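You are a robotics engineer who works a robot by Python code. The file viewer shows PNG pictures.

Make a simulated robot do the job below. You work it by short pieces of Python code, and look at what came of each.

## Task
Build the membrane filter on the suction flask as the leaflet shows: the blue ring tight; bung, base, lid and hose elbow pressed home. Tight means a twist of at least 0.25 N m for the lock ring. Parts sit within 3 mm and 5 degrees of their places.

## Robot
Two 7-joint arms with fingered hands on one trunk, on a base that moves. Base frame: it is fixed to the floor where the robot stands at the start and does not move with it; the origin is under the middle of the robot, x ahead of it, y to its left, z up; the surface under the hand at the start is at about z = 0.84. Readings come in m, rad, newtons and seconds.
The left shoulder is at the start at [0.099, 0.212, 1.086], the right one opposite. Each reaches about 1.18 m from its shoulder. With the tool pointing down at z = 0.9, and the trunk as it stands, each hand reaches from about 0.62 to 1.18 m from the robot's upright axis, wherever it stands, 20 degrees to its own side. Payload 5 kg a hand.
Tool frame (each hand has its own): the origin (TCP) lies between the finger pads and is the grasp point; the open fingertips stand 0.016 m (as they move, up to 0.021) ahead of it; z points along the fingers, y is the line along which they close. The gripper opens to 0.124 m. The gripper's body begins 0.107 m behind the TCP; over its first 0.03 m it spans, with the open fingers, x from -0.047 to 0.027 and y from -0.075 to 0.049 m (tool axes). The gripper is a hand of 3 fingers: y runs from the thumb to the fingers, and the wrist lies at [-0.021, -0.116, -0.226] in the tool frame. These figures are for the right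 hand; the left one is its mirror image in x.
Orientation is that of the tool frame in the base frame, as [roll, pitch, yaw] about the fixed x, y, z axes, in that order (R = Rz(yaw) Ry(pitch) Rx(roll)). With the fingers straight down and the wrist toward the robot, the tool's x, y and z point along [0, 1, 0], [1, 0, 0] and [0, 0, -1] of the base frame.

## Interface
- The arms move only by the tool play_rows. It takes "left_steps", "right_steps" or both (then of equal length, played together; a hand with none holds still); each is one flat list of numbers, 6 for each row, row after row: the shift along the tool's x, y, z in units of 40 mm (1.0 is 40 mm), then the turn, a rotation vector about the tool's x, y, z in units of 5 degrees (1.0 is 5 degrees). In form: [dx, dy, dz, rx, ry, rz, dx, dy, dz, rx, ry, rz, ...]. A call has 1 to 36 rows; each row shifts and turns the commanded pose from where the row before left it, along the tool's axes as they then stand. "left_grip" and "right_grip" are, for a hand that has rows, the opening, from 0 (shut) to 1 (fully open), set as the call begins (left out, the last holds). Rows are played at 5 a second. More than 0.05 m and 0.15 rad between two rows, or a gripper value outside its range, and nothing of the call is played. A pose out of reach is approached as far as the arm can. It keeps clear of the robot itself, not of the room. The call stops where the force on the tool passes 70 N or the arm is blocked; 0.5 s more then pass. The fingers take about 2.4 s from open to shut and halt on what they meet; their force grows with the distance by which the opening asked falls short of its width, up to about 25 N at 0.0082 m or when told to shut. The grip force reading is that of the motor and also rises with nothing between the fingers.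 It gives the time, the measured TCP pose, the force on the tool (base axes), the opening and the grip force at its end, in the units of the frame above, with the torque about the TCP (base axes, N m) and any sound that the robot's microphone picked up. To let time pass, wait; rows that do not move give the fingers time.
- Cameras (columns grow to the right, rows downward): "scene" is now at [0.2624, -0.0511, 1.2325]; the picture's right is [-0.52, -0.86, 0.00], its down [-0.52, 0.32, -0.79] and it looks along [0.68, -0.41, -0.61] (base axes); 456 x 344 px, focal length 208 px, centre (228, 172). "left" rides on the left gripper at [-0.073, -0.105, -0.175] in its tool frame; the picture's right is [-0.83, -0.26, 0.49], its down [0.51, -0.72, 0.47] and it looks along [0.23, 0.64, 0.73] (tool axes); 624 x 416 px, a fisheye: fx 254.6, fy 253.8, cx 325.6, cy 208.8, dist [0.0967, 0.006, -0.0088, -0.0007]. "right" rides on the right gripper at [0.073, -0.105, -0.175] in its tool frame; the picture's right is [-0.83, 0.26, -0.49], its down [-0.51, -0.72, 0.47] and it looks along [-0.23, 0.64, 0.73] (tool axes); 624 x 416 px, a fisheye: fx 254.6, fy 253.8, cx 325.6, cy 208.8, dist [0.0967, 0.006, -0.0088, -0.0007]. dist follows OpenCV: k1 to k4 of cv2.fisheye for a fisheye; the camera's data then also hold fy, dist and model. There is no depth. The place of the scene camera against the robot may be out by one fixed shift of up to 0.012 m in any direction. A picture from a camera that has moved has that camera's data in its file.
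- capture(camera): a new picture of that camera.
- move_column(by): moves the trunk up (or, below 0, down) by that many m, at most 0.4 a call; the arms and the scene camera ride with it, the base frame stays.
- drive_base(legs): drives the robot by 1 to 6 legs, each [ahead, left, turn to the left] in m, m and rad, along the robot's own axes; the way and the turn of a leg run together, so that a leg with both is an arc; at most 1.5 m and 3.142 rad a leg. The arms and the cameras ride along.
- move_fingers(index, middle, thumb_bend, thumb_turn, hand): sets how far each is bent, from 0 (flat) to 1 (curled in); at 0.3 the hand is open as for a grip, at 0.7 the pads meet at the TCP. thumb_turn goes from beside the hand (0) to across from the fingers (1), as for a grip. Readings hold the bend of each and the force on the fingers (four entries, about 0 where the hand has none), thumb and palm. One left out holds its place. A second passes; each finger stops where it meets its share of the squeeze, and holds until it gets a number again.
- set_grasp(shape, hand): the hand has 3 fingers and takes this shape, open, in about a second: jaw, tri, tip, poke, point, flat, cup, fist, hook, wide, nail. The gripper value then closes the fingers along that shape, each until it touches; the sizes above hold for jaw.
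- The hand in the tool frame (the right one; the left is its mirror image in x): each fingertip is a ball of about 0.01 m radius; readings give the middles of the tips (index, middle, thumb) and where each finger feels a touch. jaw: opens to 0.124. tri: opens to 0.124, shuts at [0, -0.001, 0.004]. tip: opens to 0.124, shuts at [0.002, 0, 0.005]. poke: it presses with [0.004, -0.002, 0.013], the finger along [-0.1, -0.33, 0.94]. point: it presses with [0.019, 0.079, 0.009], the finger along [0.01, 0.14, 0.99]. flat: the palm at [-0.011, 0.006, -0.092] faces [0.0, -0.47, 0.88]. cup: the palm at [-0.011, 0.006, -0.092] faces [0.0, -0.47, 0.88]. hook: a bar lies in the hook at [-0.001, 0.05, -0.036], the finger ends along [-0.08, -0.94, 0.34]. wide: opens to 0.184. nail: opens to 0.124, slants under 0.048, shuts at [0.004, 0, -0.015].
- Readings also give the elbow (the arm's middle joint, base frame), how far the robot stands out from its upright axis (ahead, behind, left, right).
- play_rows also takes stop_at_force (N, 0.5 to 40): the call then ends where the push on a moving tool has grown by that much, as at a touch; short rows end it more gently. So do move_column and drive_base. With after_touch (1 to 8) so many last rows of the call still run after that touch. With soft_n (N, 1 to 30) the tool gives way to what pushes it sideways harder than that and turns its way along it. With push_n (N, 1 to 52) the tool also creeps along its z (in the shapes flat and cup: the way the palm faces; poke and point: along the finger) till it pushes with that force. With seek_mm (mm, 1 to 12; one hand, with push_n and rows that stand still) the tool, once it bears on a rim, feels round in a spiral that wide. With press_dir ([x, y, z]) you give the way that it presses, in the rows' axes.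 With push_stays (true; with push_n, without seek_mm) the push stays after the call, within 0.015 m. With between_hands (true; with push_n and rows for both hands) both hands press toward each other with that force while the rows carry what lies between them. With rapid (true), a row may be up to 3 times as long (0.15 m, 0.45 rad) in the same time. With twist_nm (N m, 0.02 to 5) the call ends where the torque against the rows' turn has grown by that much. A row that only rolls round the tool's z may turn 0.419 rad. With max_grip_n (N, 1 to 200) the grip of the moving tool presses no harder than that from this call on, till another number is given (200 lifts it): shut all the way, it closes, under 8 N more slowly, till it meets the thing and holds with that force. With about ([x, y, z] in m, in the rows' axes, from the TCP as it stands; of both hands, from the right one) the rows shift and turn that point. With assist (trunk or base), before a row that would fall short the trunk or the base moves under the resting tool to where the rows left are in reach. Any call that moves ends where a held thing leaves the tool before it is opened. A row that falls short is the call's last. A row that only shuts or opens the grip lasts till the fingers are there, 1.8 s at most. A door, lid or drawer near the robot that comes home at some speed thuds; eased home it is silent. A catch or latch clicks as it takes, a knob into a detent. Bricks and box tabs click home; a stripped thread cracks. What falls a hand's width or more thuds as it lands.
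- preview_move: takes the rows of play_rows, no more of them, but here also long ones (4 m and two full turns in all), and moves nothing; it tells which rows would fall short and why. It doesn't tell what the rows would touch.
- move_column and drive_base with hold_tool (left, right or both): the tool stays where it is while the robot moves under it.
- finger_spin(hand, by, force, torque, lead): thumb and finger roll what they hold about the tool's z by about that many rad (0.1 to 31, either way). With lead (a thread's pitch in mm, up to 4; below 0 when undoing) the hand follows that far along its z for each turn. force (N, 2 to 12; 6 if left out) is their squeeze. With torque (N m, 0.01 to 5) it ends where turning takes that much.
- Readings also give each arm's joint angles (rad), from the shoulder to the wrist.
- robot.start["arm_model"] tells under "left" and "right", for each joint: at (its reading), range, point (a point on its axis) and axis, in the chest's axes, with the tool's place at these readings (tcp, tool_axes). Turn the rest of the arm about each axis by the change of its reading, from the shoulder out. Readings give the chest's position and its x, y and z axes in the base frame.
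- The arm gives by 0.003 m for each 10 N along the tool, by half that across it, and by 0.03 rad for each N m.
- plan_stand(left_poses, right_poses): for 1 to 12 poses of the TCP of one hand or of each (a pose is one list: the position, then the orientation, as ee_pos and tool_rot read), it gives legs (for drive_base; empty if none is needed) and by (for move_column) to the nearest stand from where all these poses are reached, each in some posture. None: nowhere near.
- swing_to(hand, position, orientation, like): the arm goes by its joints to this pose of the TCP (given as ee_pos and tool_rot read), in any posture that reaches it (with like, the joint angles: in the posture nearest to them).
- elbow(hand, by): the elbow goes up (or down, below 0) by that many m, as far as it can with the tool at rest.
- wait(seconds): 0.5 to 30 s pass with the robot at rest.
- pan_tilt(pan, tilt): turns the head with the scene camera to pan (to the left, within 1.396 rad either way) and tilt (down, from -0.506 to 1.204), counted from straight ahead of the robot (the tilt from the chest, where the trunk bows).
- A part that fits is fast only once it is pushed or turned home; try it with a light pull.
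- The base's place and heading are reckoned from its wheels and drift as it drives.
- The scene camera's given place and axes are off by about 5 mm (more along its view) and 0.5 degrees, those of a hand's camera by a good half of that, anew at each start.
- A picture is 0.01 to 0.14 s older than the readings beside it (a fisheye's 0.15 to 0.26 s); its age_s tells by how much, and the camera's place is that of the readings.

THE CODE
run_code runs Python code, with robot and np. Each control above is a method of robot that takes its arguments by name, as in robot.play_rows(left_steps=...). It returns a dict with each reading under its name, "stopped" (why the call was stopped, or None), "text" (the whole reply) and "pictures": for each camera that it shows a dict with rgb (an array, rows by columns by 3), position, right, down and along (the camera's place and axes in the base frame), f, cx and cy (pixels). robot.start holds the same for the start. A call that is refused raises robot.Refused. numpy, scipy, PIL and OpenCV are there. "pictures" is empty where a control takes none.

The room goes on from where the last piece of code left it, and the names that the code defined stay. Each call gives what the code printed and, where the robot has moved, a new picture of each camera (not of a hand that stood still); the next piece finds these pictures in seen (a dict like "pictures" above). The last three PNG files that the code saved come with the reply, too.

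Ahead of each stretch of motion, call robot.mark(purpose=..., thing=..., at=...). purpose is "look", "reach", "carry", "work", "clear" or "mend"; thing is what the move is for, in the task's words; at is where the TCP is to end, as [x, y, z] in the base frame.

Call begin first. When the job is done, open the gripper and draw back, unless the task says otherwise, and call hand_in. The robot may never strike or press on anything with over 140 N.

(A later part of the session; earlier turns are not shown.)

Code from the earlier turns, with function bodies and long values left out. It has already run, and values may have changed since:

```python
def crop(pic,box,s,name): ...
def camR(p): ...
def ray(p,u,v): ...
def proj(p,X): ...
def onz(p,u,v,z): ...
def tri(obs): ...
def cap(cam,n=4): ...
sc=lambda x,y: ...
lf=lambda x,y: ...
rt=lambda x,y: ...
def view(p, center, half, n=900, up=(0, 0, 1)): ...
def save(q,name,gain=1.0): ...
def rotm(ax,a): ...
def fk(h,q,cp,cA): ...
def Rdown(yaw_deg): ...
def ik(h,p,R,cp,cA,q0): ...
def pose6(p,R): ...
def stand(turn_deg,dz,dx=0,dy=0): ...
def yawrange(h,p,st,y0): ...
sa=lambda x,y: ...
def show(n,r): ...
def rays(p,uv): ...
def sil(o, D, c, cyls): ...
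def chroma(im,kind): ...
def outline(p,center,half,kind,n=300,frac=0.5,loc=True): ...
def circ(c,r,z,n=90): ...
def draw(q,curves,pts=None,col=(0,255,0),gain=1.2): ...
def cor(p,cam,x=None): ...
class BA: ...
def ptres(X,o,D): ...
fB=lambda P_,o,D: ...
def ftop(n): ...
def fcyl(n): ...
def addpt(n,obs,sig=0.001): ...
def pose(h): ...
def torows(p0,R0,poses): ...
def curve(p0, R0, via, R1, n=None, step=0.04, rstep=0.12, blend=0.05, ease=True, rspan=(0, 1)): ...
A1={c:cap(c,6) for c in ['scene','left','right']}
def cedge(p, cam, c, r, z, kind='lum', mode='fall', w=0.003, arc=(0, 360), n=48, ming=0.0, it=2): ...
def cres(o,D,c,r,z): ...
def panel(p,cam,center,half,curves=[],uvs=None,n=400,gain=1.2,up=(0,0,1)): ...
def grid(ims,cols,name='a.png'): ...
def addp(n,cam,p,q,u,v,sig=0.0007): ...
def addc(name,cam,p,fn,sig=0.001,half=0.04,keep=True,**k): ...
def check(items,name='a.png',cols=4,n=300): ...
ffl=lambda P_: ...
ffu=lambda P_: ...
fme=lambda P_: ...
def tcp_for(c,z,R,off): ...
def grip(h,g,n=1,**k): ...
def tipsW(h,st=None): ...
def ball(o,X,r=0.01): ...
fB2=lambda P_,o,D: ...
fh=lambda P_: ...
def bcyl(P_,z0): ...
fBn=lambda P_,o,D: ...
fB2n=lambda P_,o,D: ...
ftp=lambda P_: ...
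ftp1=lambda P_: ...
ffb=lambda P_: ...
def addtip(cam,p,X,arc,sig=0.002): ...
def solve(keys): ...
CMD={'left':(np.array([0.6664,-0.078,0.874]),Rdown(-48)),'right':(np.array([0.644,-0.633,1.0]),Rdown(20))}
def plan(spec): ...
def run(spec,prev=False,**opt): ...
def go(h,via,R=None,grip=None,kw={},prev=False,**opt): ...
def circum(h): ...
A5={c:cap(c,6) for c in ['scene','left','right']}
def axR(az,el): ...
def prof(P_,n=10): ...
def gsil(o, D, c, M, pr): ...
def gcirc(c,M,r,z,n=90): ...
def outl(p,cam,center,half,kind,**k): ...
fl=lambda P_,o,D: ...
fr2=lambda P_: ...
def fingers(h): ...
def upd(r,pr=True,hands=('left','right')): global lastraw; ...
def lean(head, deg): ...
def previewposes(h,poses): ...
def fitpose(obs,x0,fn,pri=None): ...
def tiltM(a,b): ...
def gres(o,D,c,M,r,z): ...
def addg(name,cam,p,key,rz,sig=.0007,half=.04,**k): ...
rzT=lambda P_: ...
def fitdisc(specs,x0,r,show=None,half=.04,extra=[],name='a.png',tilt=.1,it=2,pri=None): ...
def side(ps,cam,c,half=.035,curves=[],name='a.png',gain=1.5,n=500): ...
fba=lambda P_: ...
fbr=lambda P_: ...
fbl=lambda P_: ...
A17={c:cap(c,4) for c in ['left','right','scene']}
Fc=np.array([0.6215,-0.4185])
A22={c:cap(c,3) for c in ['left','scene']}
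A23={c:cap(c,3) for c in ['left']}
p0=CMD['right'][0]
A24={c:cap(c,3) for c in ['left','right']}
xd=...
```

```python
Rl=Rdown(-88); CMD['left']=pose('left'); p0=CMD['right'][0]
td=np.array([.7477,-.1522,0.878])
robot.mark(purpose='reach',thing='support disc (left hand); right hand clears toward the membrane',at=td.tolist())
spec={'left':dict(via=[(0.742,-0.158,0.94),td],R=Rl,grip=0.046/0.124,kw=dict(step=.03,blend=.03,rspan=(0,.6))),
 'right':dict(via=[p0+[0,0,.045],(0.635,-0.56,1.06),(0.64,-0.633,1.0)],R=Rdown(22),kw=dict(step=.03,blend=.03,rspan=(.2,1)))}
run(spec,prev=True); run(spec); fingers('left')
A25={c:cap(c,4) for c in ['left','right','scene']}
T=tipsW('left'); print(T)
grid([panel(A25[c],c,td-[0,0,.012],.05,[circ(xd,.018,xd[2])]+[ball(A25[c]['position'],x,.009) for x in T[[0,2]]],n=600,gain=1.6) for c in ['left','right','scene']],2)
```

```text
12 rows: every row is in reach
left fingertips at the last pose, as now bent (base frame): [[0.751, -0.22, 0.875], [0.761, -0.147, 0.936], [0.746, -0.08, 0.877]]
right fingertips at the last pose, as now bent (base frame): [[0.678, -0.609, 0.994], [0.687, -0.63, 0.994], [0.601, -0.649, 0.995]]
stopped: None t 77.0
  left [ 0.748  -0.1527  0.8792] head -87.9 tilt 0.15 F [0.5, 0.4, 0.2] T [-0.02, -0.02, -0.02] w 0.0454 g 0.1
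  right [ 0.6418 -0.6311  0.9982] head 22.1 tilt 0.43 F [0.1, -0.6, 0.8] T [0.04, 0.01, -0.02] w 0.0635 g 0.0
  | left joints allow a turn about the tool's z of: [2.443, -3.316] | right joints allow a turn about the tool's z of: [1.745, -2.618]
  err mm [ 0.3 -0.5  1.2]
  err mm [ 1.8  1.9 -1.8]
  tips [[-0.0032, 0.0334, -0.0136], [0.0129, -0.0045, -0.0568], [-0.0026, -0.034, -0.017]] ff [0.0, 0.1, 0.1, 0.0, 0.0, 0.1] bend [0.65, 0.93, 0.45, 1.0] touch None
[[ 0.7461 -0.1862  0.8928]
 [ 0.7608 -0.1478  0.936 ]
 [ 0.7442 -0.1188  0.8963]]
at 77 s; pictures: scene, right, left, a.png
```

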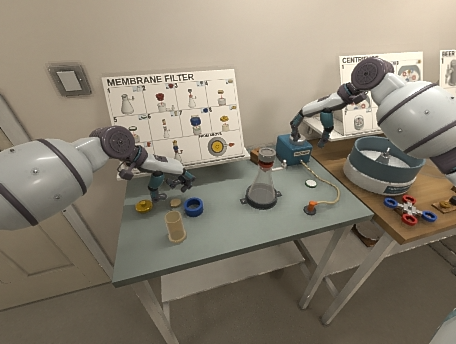

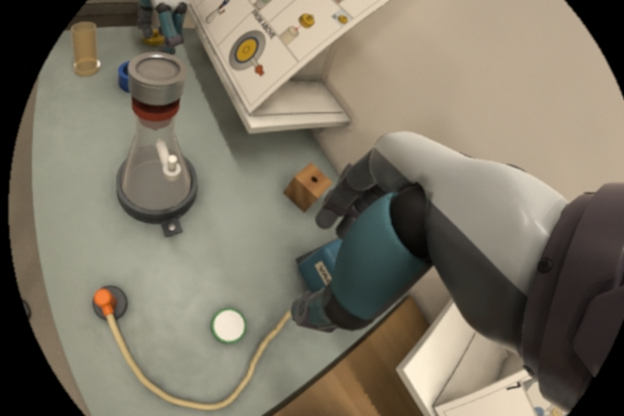

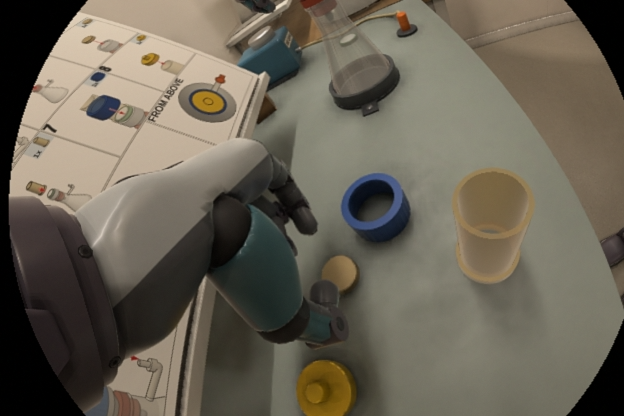

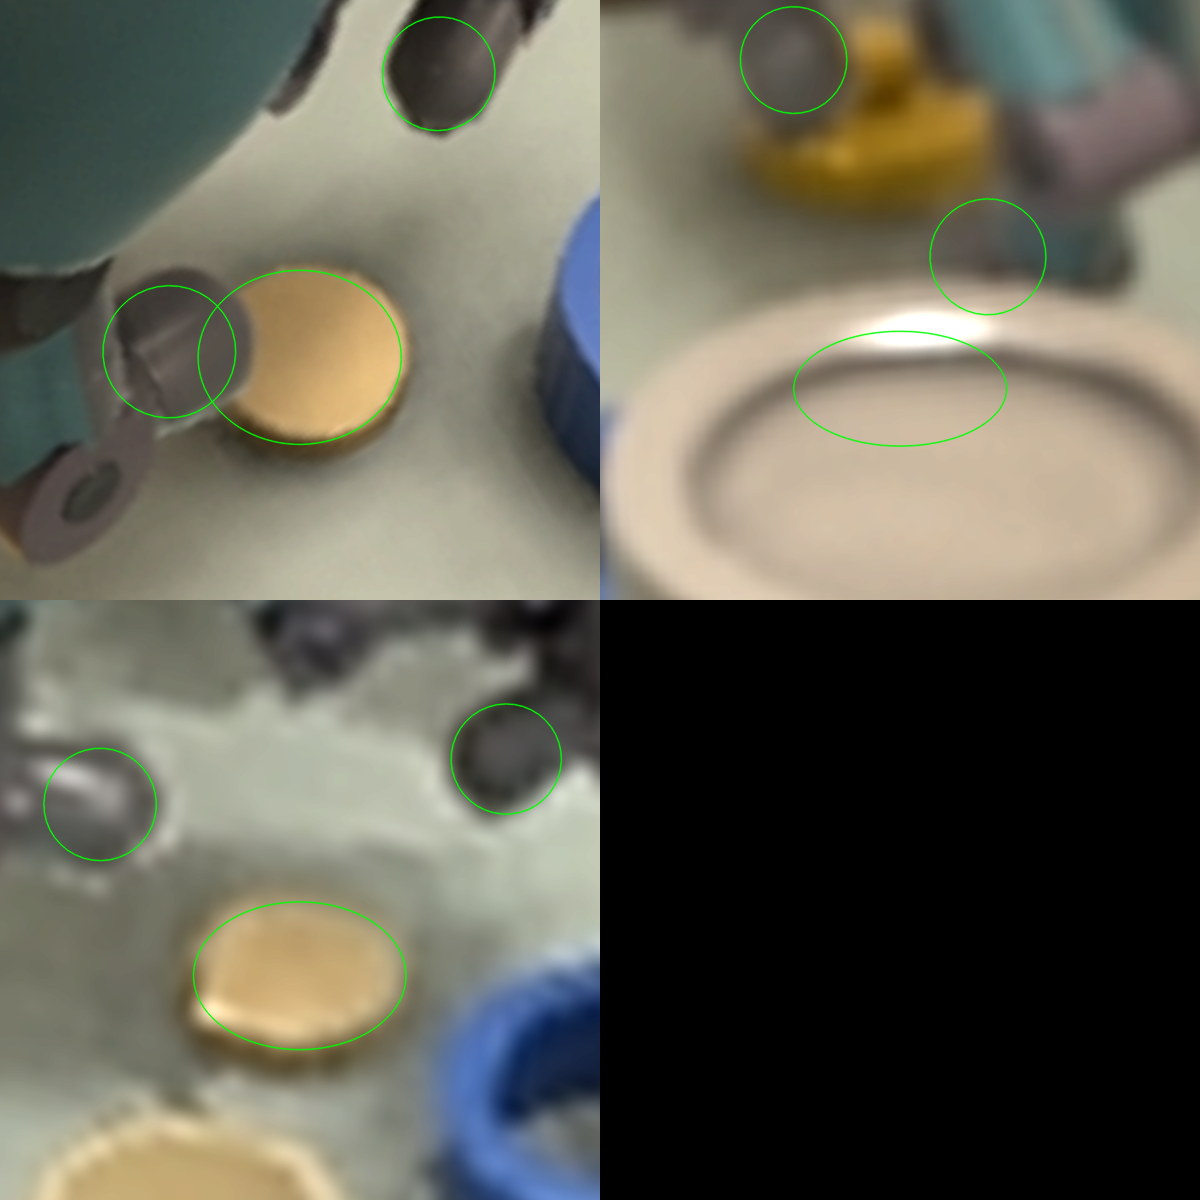

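```python
p0=CMD['left'][0]; d=np.array([.0016,-.0008,0])
go('left',[p0+d+[0,0,-.012],np.r_[(p0+d)[:2],0.830]],kw=dict(n=12,ease=False,blend=.005),stop_at_force=3); fingers('left')
A26={c:cap(c,3) for c in ['left','scene']}
T=tipsW('left'); print(T)
grid([panel(A26[c],c,xd[:3],.05,[circ(xd,.018,xd[2])]+[ball(A26[c]['position'],x,.009) for x in T[[0,2]]],n=600,gain=1.6) for c in ['left','scene']],2)
```

```text
stopped: stopped in row 12 (left hand): the force on the tool changed by as much as was asked; the commanded pose now lies on the row's line, as far along as the tool got t 80.0
  left [ 0.7497 -0.1534  0.8361] head -87.9 tilt 0.23 F [-0.2, 0.5, 0.8] T [-0.02, 0.0, -0.01] w 0.0454 g 0.1
  | left joints allow a turn about the tool's z of: [2.443, -3.316] | stopped in row 12 (left hand): the force on the tool changed by as much as was asked; the commanded pose now lies on the row's line, as far along as the tool got
  (cmd resynced)
  tips [[-0.0032, 0.0334, -0.0136], [0.0129, -0.0045, -0.0568], [-0.0026, -0.034, -0.017]] ff [0.6, 0.0, 0.0, 0.0, 0.0, 0.0] bend [0.65, 0.93, 0.45, 1.0] touch [[-0.0081, 0.028, -0.0043], None, None]
[[ 0.7478 -0.1869  0.8497]
 [ 0.7627 -0.1485  0.8929]
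 [ 0.7459 -0.1195  0.8531]]
at 80 s; pictures: scene, left, a.png
```

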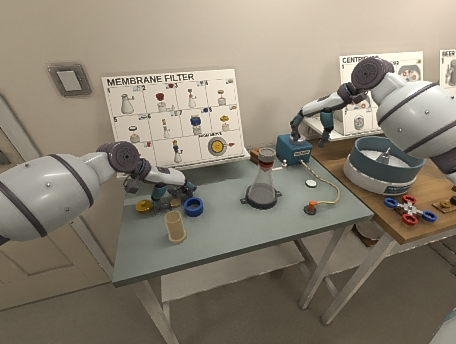

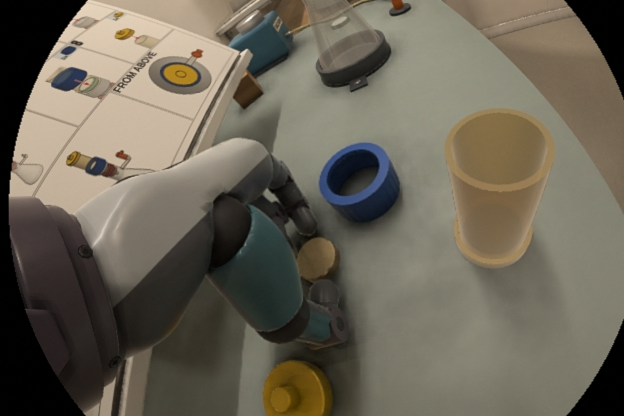

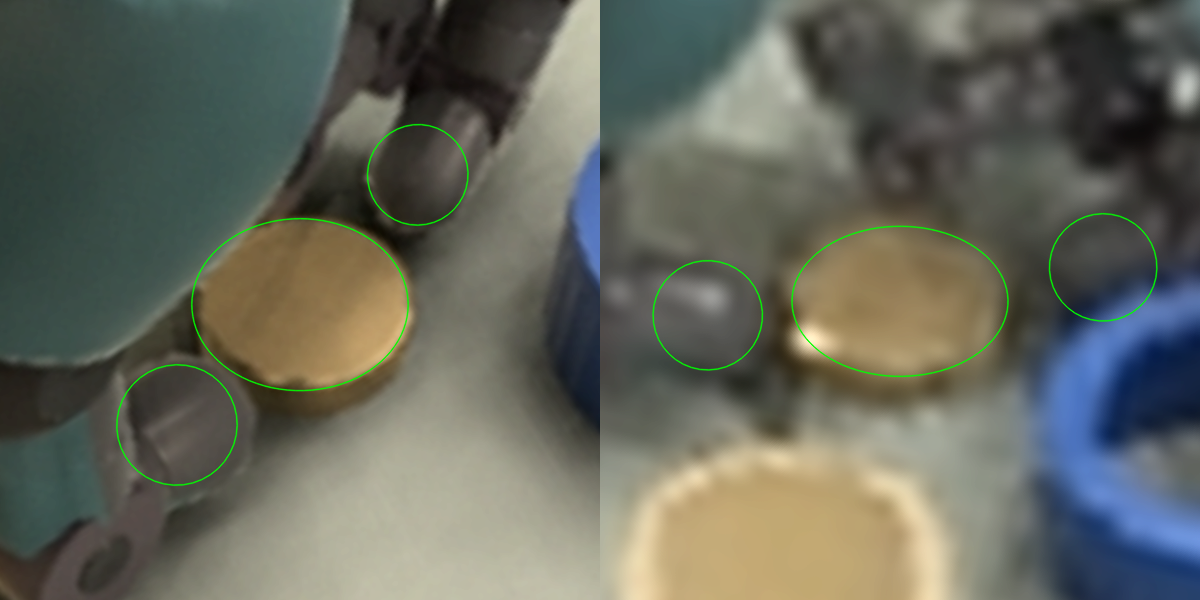

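```python
r=upd(robot.play_rows(left_steps=[0]*6*3,push_n=3),hands=('left',)); fingers('left')
r=upd(robot.play_rows(left_steps=[0]*6*4,left_grip=0.0,max_grip_n=5,push_n=3),hands=('left',)); fingers('left'); CMD['left']=pose('left')
A27={c:cap(c,3) for c in ['left','scene']}
T=tipsW('left'); print(T)
grid([panel(A27[c],c,xd[:3],.04,[circ(xd,.018,xd[2])],n=600,gain=1.8) for c in ['left','scene']],2)
```

```text
stopped: None t 81.1
  left [ 0.7491 -0.1515  0.835 ] head -87.9 tilt 0.23 F [-0.1, -0.7, 2.2] T [-0.06, 0.02, 0.0] w 0.046 g 0.0
  | left joints allow a turn about the tool's z of: [2.443, -3.316]
  tips [[-0.003, 0.033, -0.0147], [0.0129, -0.0045, -0.0568], [-0.0026, -0.034, -0.017]] ff [1.9, 0.0, 0.1, 0.0, 0.0, 0.0] bend [0.65, 0.93, 0.45, 1.0] touch [[-0.0077, 0.0287, -0.004], None, None]
stopped: None t 83.1
  left [ 0.7491 -0.1512  0.8345] head -87.9 tilt 0.12 F [0.3, 0.3, 4.5] T [-0.06, 0.01, -0.02] w 0.0313 g 5.7
  | left joints allow a turn about the tool's z of: [2.443, -3.316]
  tips [[-0.003, 0.0254, -0.015], [0.0128, -0.0039, -0.0679], [-0.003, -0.0272, -0.0169]] ff [8.2, 0.0, 0.0, 0.0, 5.3, 0.0] bend [0.71, 0.99, 0.5, 1.0] touch [[-0.0058, 0.0191, -0.0108], None, [-0.0012, -0.0188, -0.0147]]
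[[ 0.7471 -0.1767  0.8495]
 [ 0.7619 -0.1469  0.9024]
 [ 0.7451 -0.1241  0.8514]]
at 83 s; pictures: scene, left, a.png
```

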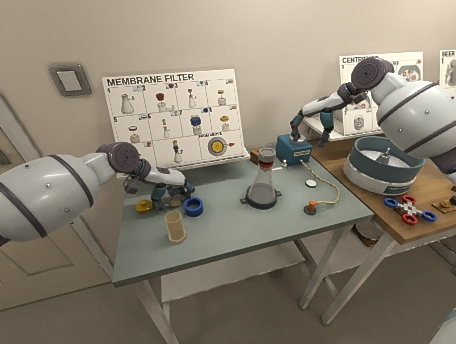

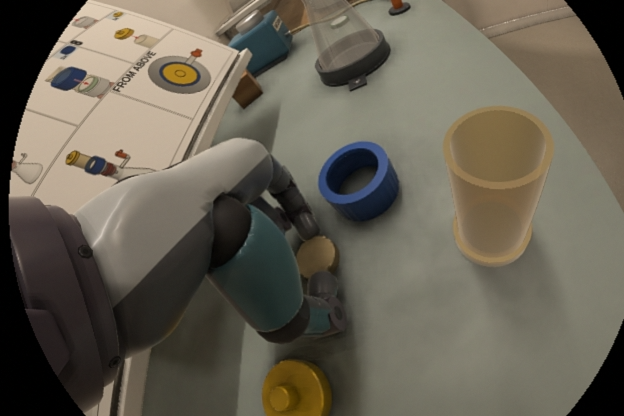

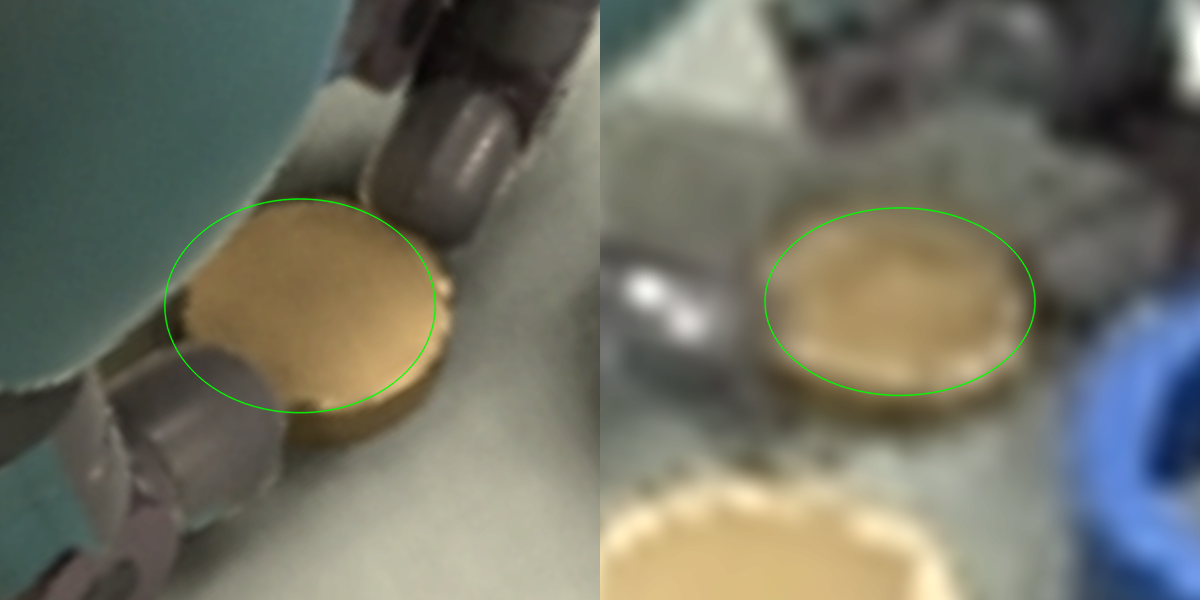

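```python
robot.mark(purpose='carry',thing='support disc',at=[0.62,-0.419,1.035])
p0=CMD['left'][0]
go('left',[p0+[0,0,.009]],kw=dict(n=2)); fingers('left')
A28=cap('left',2)
upd(robot.wait(seconds=1.5),hands=('left',)); fingers('left')
A29=cap('left',2); c=pose('left')[0]+[-.003,0,.014]
side([A28,A29],'left',c,.035,n=600,gain=1.8)
```

```text
stopped: None t 84.0
  left [ 0.7508 -0.1534  0.8402] head -87.9 tilt 0.15 F [-0.1, 0.5, 0.2] T [-0.04, 0.0, 0.0] w 0.0315 g 2.9
  | left joints allow a turn about the tool's z of: [2.443, -3.316]
  (cmd resynced)
  tips [[-0.0042, 0.0247, -0.014], [0.013, -0.0037, -0.0663], [-0.0026, -0.0272, -0.0152]] ff [2.6, 0.1, 0.1, 0.0, 2.5, 0.1] bend [0.71, 0.98, 0.5, 1.0] touch [[-0.0027, 0.0176, -0.0142], None, [-0.0022, -0.0185, -0.014]]
stopped: None t 85.5
  left [ 0.7508 -0.1534  0.8401] head -87.9 tilt 0.15 F [0.5, 0.8, 0.1] T [0.0, 0.02, 0.04] w 0.0315 g 3.7
  tips [[-0.0042, 0.0247, -0.014], [0.0128, -0.004, -0.0646], [-0.0026, -0.0272, -0.0152]] ff [2.6, 0.0, 0.1, 0.1, 2.6, 0.0] bend [0.71, 0.97, 0.5, 1.0] touch [[-0.0029, 0.018, -0.0139], None, [-0.0015, -0.0176, -0.0143]]
at 86 s; pictures: scene, left, a.png
```

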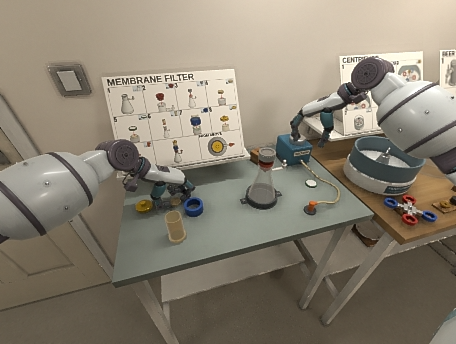

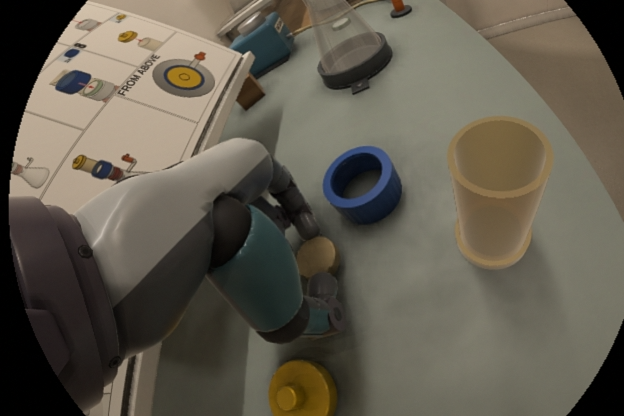

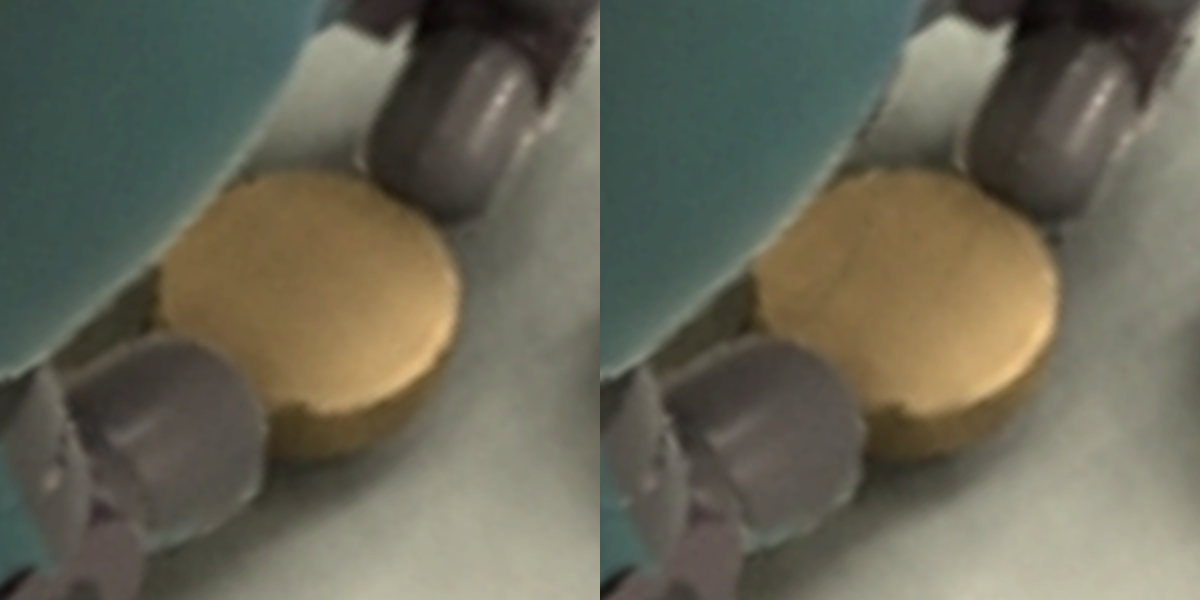

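```python
Rl=Rdown(-32); Bc=np.array([.6195,-.419]); t=tcp_for(Bc,1.037,Rl,(-0.0025,0))
p0=CMD['left'][0]
go('left',[p0+[-.004,0,.09],(0.68,-0.29,1.04),t+[0,.03,.012],t],Rl,kw=dict(step=.025,blend=.06,rspan=(.25,.95))); fingers('left')
A30={c:cap(c,4) for c in ['left','right']}
grid([panel(A30[c],c,np.r_[Bc,1.035],.04,[circ(Bc,.0245,1.0315),circ(Bc,.018,1.051)],n=600,gain=1.4) for c in ['left','right']],2)
```

```text
stopped: None t 89.8
  left [ 0.6187 -0.4143  1.0395] head -32.0 tilt 0.24 F [0.3, 0.4, -0.4] T [-0.01, -0.03, 0.03] w 0.0314 g 3.0
  | left joints allow a turn about the tool's z of: [2.094, -1.047]
  (cmd resynced)
  tips [[-0.0042, 0.0247, -0.014], [0.0128, -0.0035, -0.0661], [-0.0026, -0.0272, -0.0152]] ff [3.4, 0.1, 0.0, 0.0, 3.2, 0.0] bend [0.71, 0.98, 0.5, 1.0] touch [[-0.0024, 0.0191, -0.0143], None, [-0.002, -0.0185, -0.014]]
at 90 s; pictures: scene, left, a.png
```

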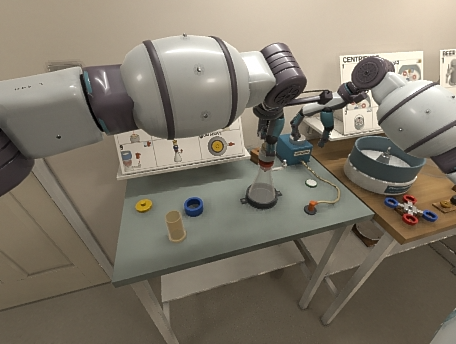

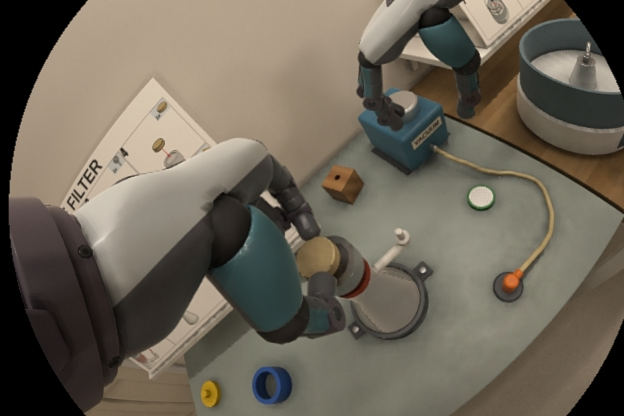

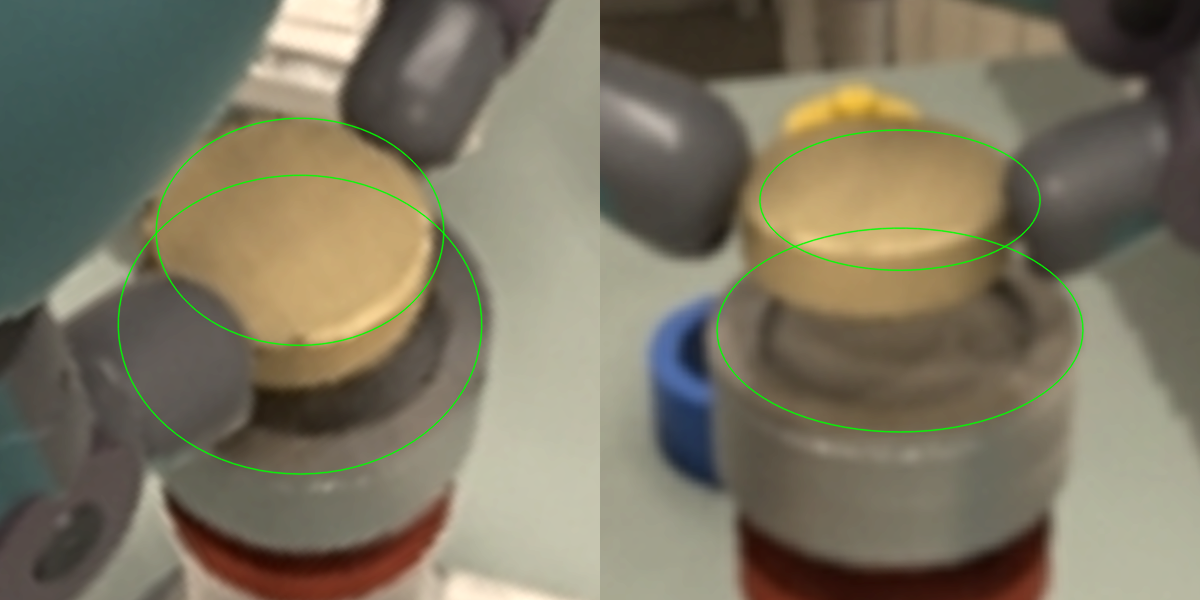

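```python
def lateral(pics,c,offs):
    A=[view(cor(p,cam),c,.04,4)['right'][:2] for p,cam in pics]; d=np.linalg.lstsq(np.array(A),np.array(offs),rcond=None)[0]; print('rights',np.array(A).round(2).tolist(),'offset mm',d); return d/1000
d=lateral([(A30['left'],'left'),(A30['right'],'right')],np.r_[Bc,1.035],[-2.6,-2.2])
p0=CMD['left'][0]
go('left',[p0+np.r_[-d,-.0095]],kw=dict(n=3)); fingers('left')
A31={c:cap(c,4) for c in ['left','right']}
grid([panel(A31[c],c,np.r_[Bc,1.033],.035,[],n=700,gain=1.4) for c in ['left','right']],2)
```

```text
rights [[0.03, -1.0], [0.89, -0.46]] offset mm [-1.1522  2.5643]
stopped: None t 90.9
  left [ 0.62   -0.4162  1.0279] head -32.0 tilt 0.34 F [0.0, -0.3, 0.4] T [-0.03, 0.03, -0.02] w 0.0315 g 2.6
  | left joints allow a turn about the tool's z of: [2.094, -1.047]
  err mm [ 0.1  0.7 -2.1]
  tips [[-0.0042, 0.0247, -0.014], [0.0128, -0.0035, -0.0661], [-0.0026, -0.0272, -0.0152]] ff [3.5, 0.1, 0.1, 0.0, 3.3, 0.0] bend [0.71, 0.98, 0.5, 1.0] touch [[-0.002, 0.0177, -0.0137], None, [-0.0019, -0.018, -0.0139]]
at 91 s; pictures: scene, left, a.png
```

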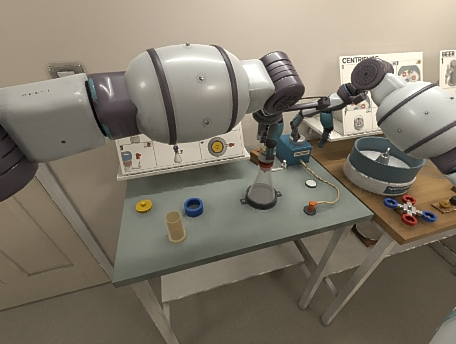

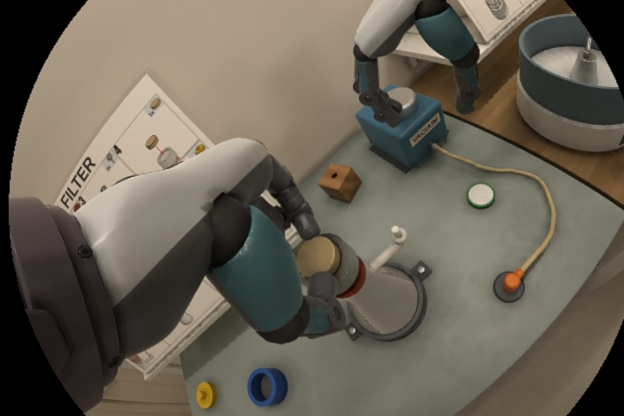

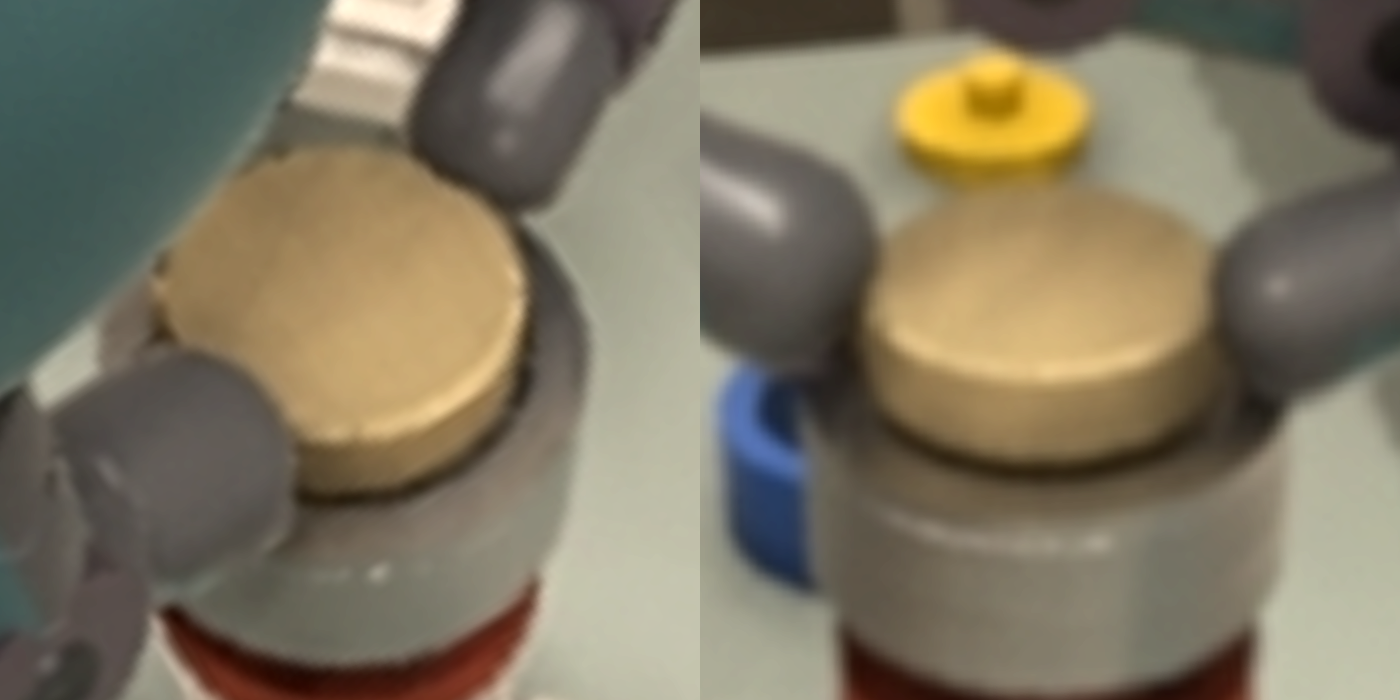

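```python
p0=CMD['left'][0]
go('left',[p0+[0,-.0003,-.007]],kw=dict(n=7,ease=False),stop_at_force=2.5); fingers('left')
A32={c:cap(c,3) for c in ['left','right']}
grid([panel(A32[c],c,np.r_[Bc,1.033],.035,[],n=700,gain=1.4) for c in ['left','right']],2)
```

```text
stopped: stopped in row 6 (left hand): the force on the tool changed by as much as was asked; the commanded pose now lies on the row's line, as far along as the tool got t 92.6
  left [ 0.6207 -0.4166  1.0278] head -32.0 tilt 0.34 F [-0.1, 0.0, 1.0] T [-0.02, -0.02, 0.0] w 0.0314 g 2.7
  | left joints allow a turn about the tool's z of: [2.094, -1.047] | stopped in row 6 (left hand): the force on the tool changed by as much as was asked; the commanded pose now lies on the row's line, as far along as the tool got
  (cmd resynced)
  tips [[-0.0038, 0.0255, -0.015], [0.0128, -0.0035, -0.0661], [-0.0026, -0.0272, -0.0152]] ff [4.4, 0.1, 0.0, 0.0, 3.3, 0.0] bend [0.71, 0.98, 0.5, 1.0] touch [[-0.0044, 0.0179, -0.0115], None, [-0.0019, -0.018, -0.0147]]
at 93 s; pictures: scene, a.png
```

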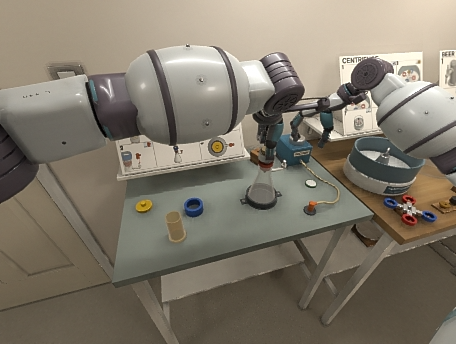

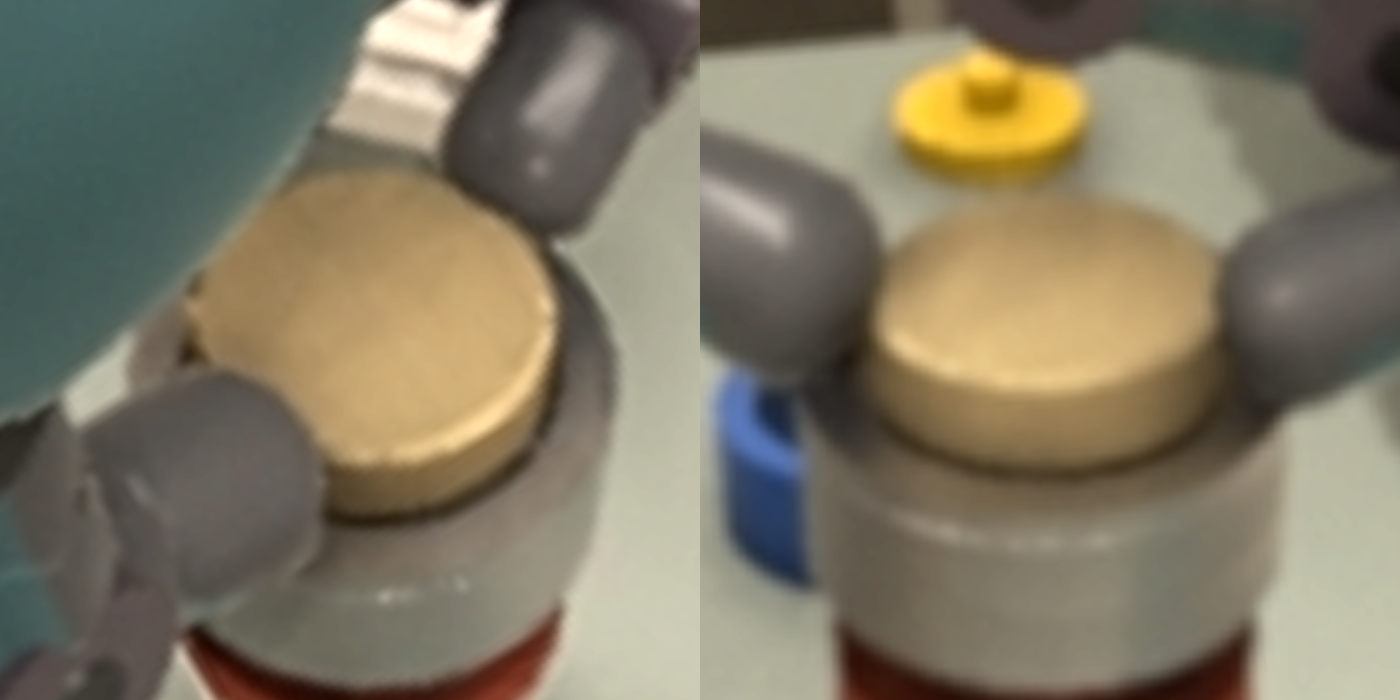

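```python
p0=CMD['left'][0]
go('left',[p0+[-.0007,0,0]],kw=dict(n=1))
robot.mark(purpose='clear',thing='support disc',at=(p0+[0,0,.03]).tolist())
grip('left',0.042/0.124,2)
A33={c:cap(c,3) for c in ['left','right']}
grid([panel(A33[c],c,np.r_[Bc,1.033],.035,[],n=700,gain=1.4) for c in ['left','right']],2)
```

```text
stopped: None t 93.0
  left [ 0.6206 -0.4168  1.0269] head -32.0 tilt 0.34 F [0.0, -0.3, 0.7] T [0.01, -0.02, -0.01] w 0.0313 g 3.6
  | left joints allow a turn about the tool's z of: [2.094, -1.047]
  err mm [ 0.6 -0.2 -0.9]
stopped: None t 94.6
  left [ 0.6205 -0.4169  1.0267] head -32.0 tilt 0.34 F [-0.6, 0.2, -0.5] T [0.02, 0.01, 0.0] w 0.0422 g 0.0
  | left joints allow a turn about the tool's z of: [2.094, -1.047]
  tips [[-0.0033, 0.0312, -0.0148], [0.0132, -0.0043, -0.0575], [-0.0026, -0.0325, -0.0165]] ff [0.0, 0.1, 0.0, 0.1, 0.0, 0.0] bend [0.67, 0.94, 0.49, 1.0] touch None
at 95 s; pictures: scene, left, a.png
```

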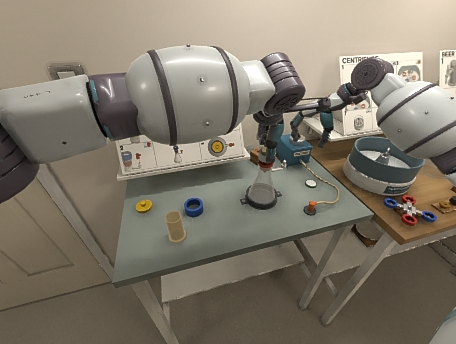

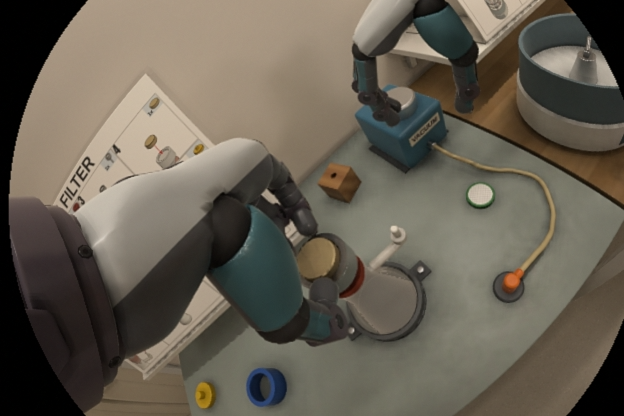

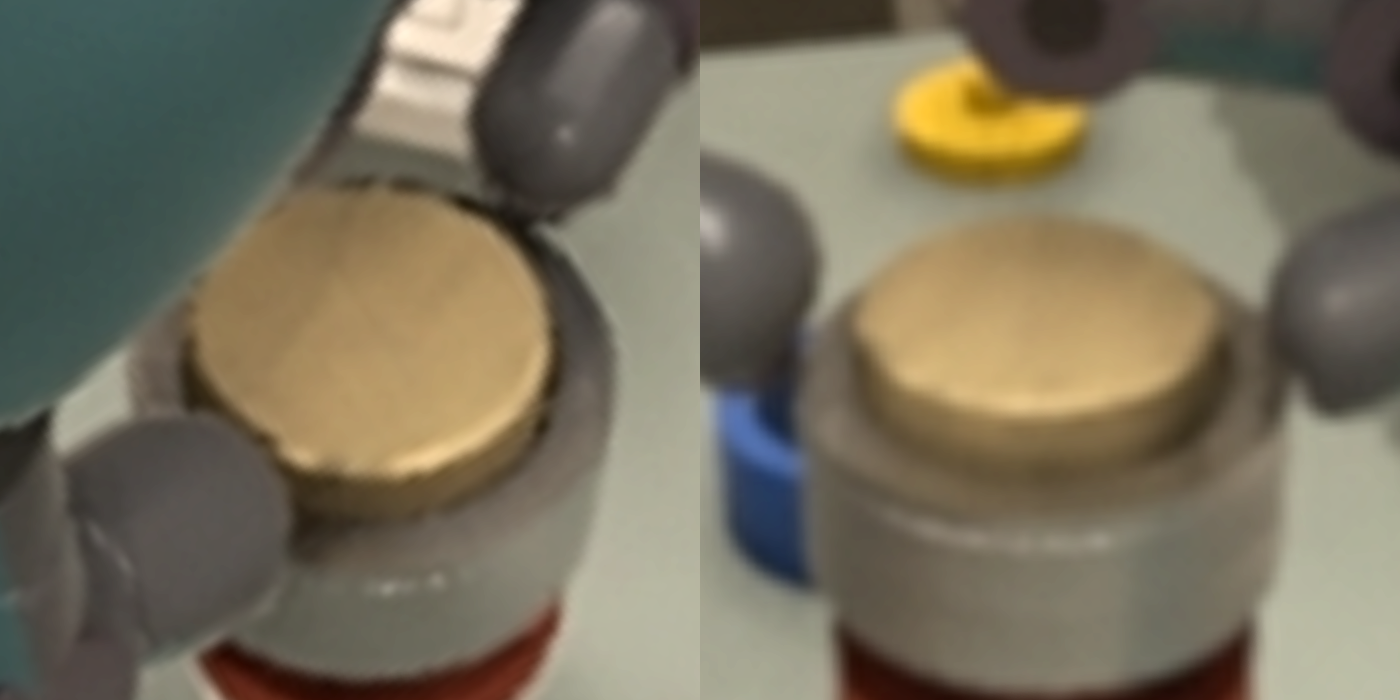

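```python
xs=fitdisc([(A33['left'],'left',dict(kind='tan',w=.003,arc=[(-15,130),(160,210)],sig=.01)),(A33['right'],'right',dict(kind='lum',w=.003,arc=[(-60,60)])),(A33['right'],'right',dict(kind='tan',w=.003,arc=[(70,290)]))],[.6195,-.4185,1.038,0,0],.0178,tilt=.1,name='b.png',pri=lambda x:(x[:2]-[.6195,-.4185])/.001)
pr_=cor(A33['right'],'right')
for uv in [(112,325),(122,360),(140,385),(170,403),(205,405),(235,392),(250,365),(268,338),(290,315)]: print(uv,onz(pr_,*uv,0.845))
xm=fitdisc([(A33['right'],'right',dict(kind='lum',w=.004)),(A1['right'],'right',dict(kind='lum',w=.004)),(A30['left'],'left',dict(kind='lum',w=.005,sig=.001)),(A5['left'],'left',dict(kind='lum',w=.005,sig=.001))],[.5797,-.6264,.8477,0,0],.0185,tilt=.001,name='a.png',extra=[circ((.5797,-.6264),.022,.8477)])
robot.mark(purpose='reach',thing='membrane',at=[0.58,-0.626,0.84])
r=upd(robot.set_grasp(shape='nail',hand='right'),hands=('right',)); fingers('right')
```

```text
fit [ 0.6187 -0.4178  1.0371 -0.009  -0.0145] +- [0.0005 0.0009 0.0007 0.0111 0.0095] rms 0.25
fit [ 0.6189 -0.4175  1.037  -0.0105 -0.0152] +- [0.0005 0.001  0.0007 0.0111 0.0097] rms 0.25
tilt deg [-0.602  -0.8709] off mm [-2.6451  0.9707]
(112, 325) [ 0.4775 -0.5412  0.845 ]
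(122, 360) [ 0.4629 -0.5774  0.845 ]
(140, 385) [ 0.4603 -0.6096  0.845 ]
(170, 403) [ 0.4707 -0.6449  0.845 ]
(205, 405) [ 0.4959 -0.673   0.845 ]
(235, 392) [ 0.5295 -0.6874  0.845 ]
(250, 365) [ 0.5643 -0.6785  0.845 ]
(268, 338) [ 0.6036 -0.672   0.845 ]
(290, 315) [ 0.6465 -0.6729  0.845 ]
fit [ 0.5795 -0.6259  0.8475  0.     -0.    ] +- [0.0002 0.0001 0.0004 0.001  0.001 ] rms 1.43
fit [ 0.5795 -0.626   0.8475  0.     -0.    ] +- [0.0002 0.0001 0.0004 0.001  0.001 ] rms 1.43
tilt deg [ 0.0023 -0.0014] off mm [ -41.9892 -207.4512]
stopped: None t 95.5
  right [ 0.6418 -0.6309  0.9985] head 22.1 tilt 0.39 F [0.7, -0.3, -0.7] T [0.01, 0.01, 0.01] w 0.1108 g 0.0
  tips [[-0.0001, 0.0715, 0.0027], [-0.0132, -0.0041, -0.054], [-0.0004, -0.0716, 0.0015]] ff [0.0, 0.1, 0.0, 0.0, 0.0, 0.1] bend [0.31, 0.92, 0.34, 0.98] touch None
at 96 s; pictures: scene, right, b.png, a.png
```

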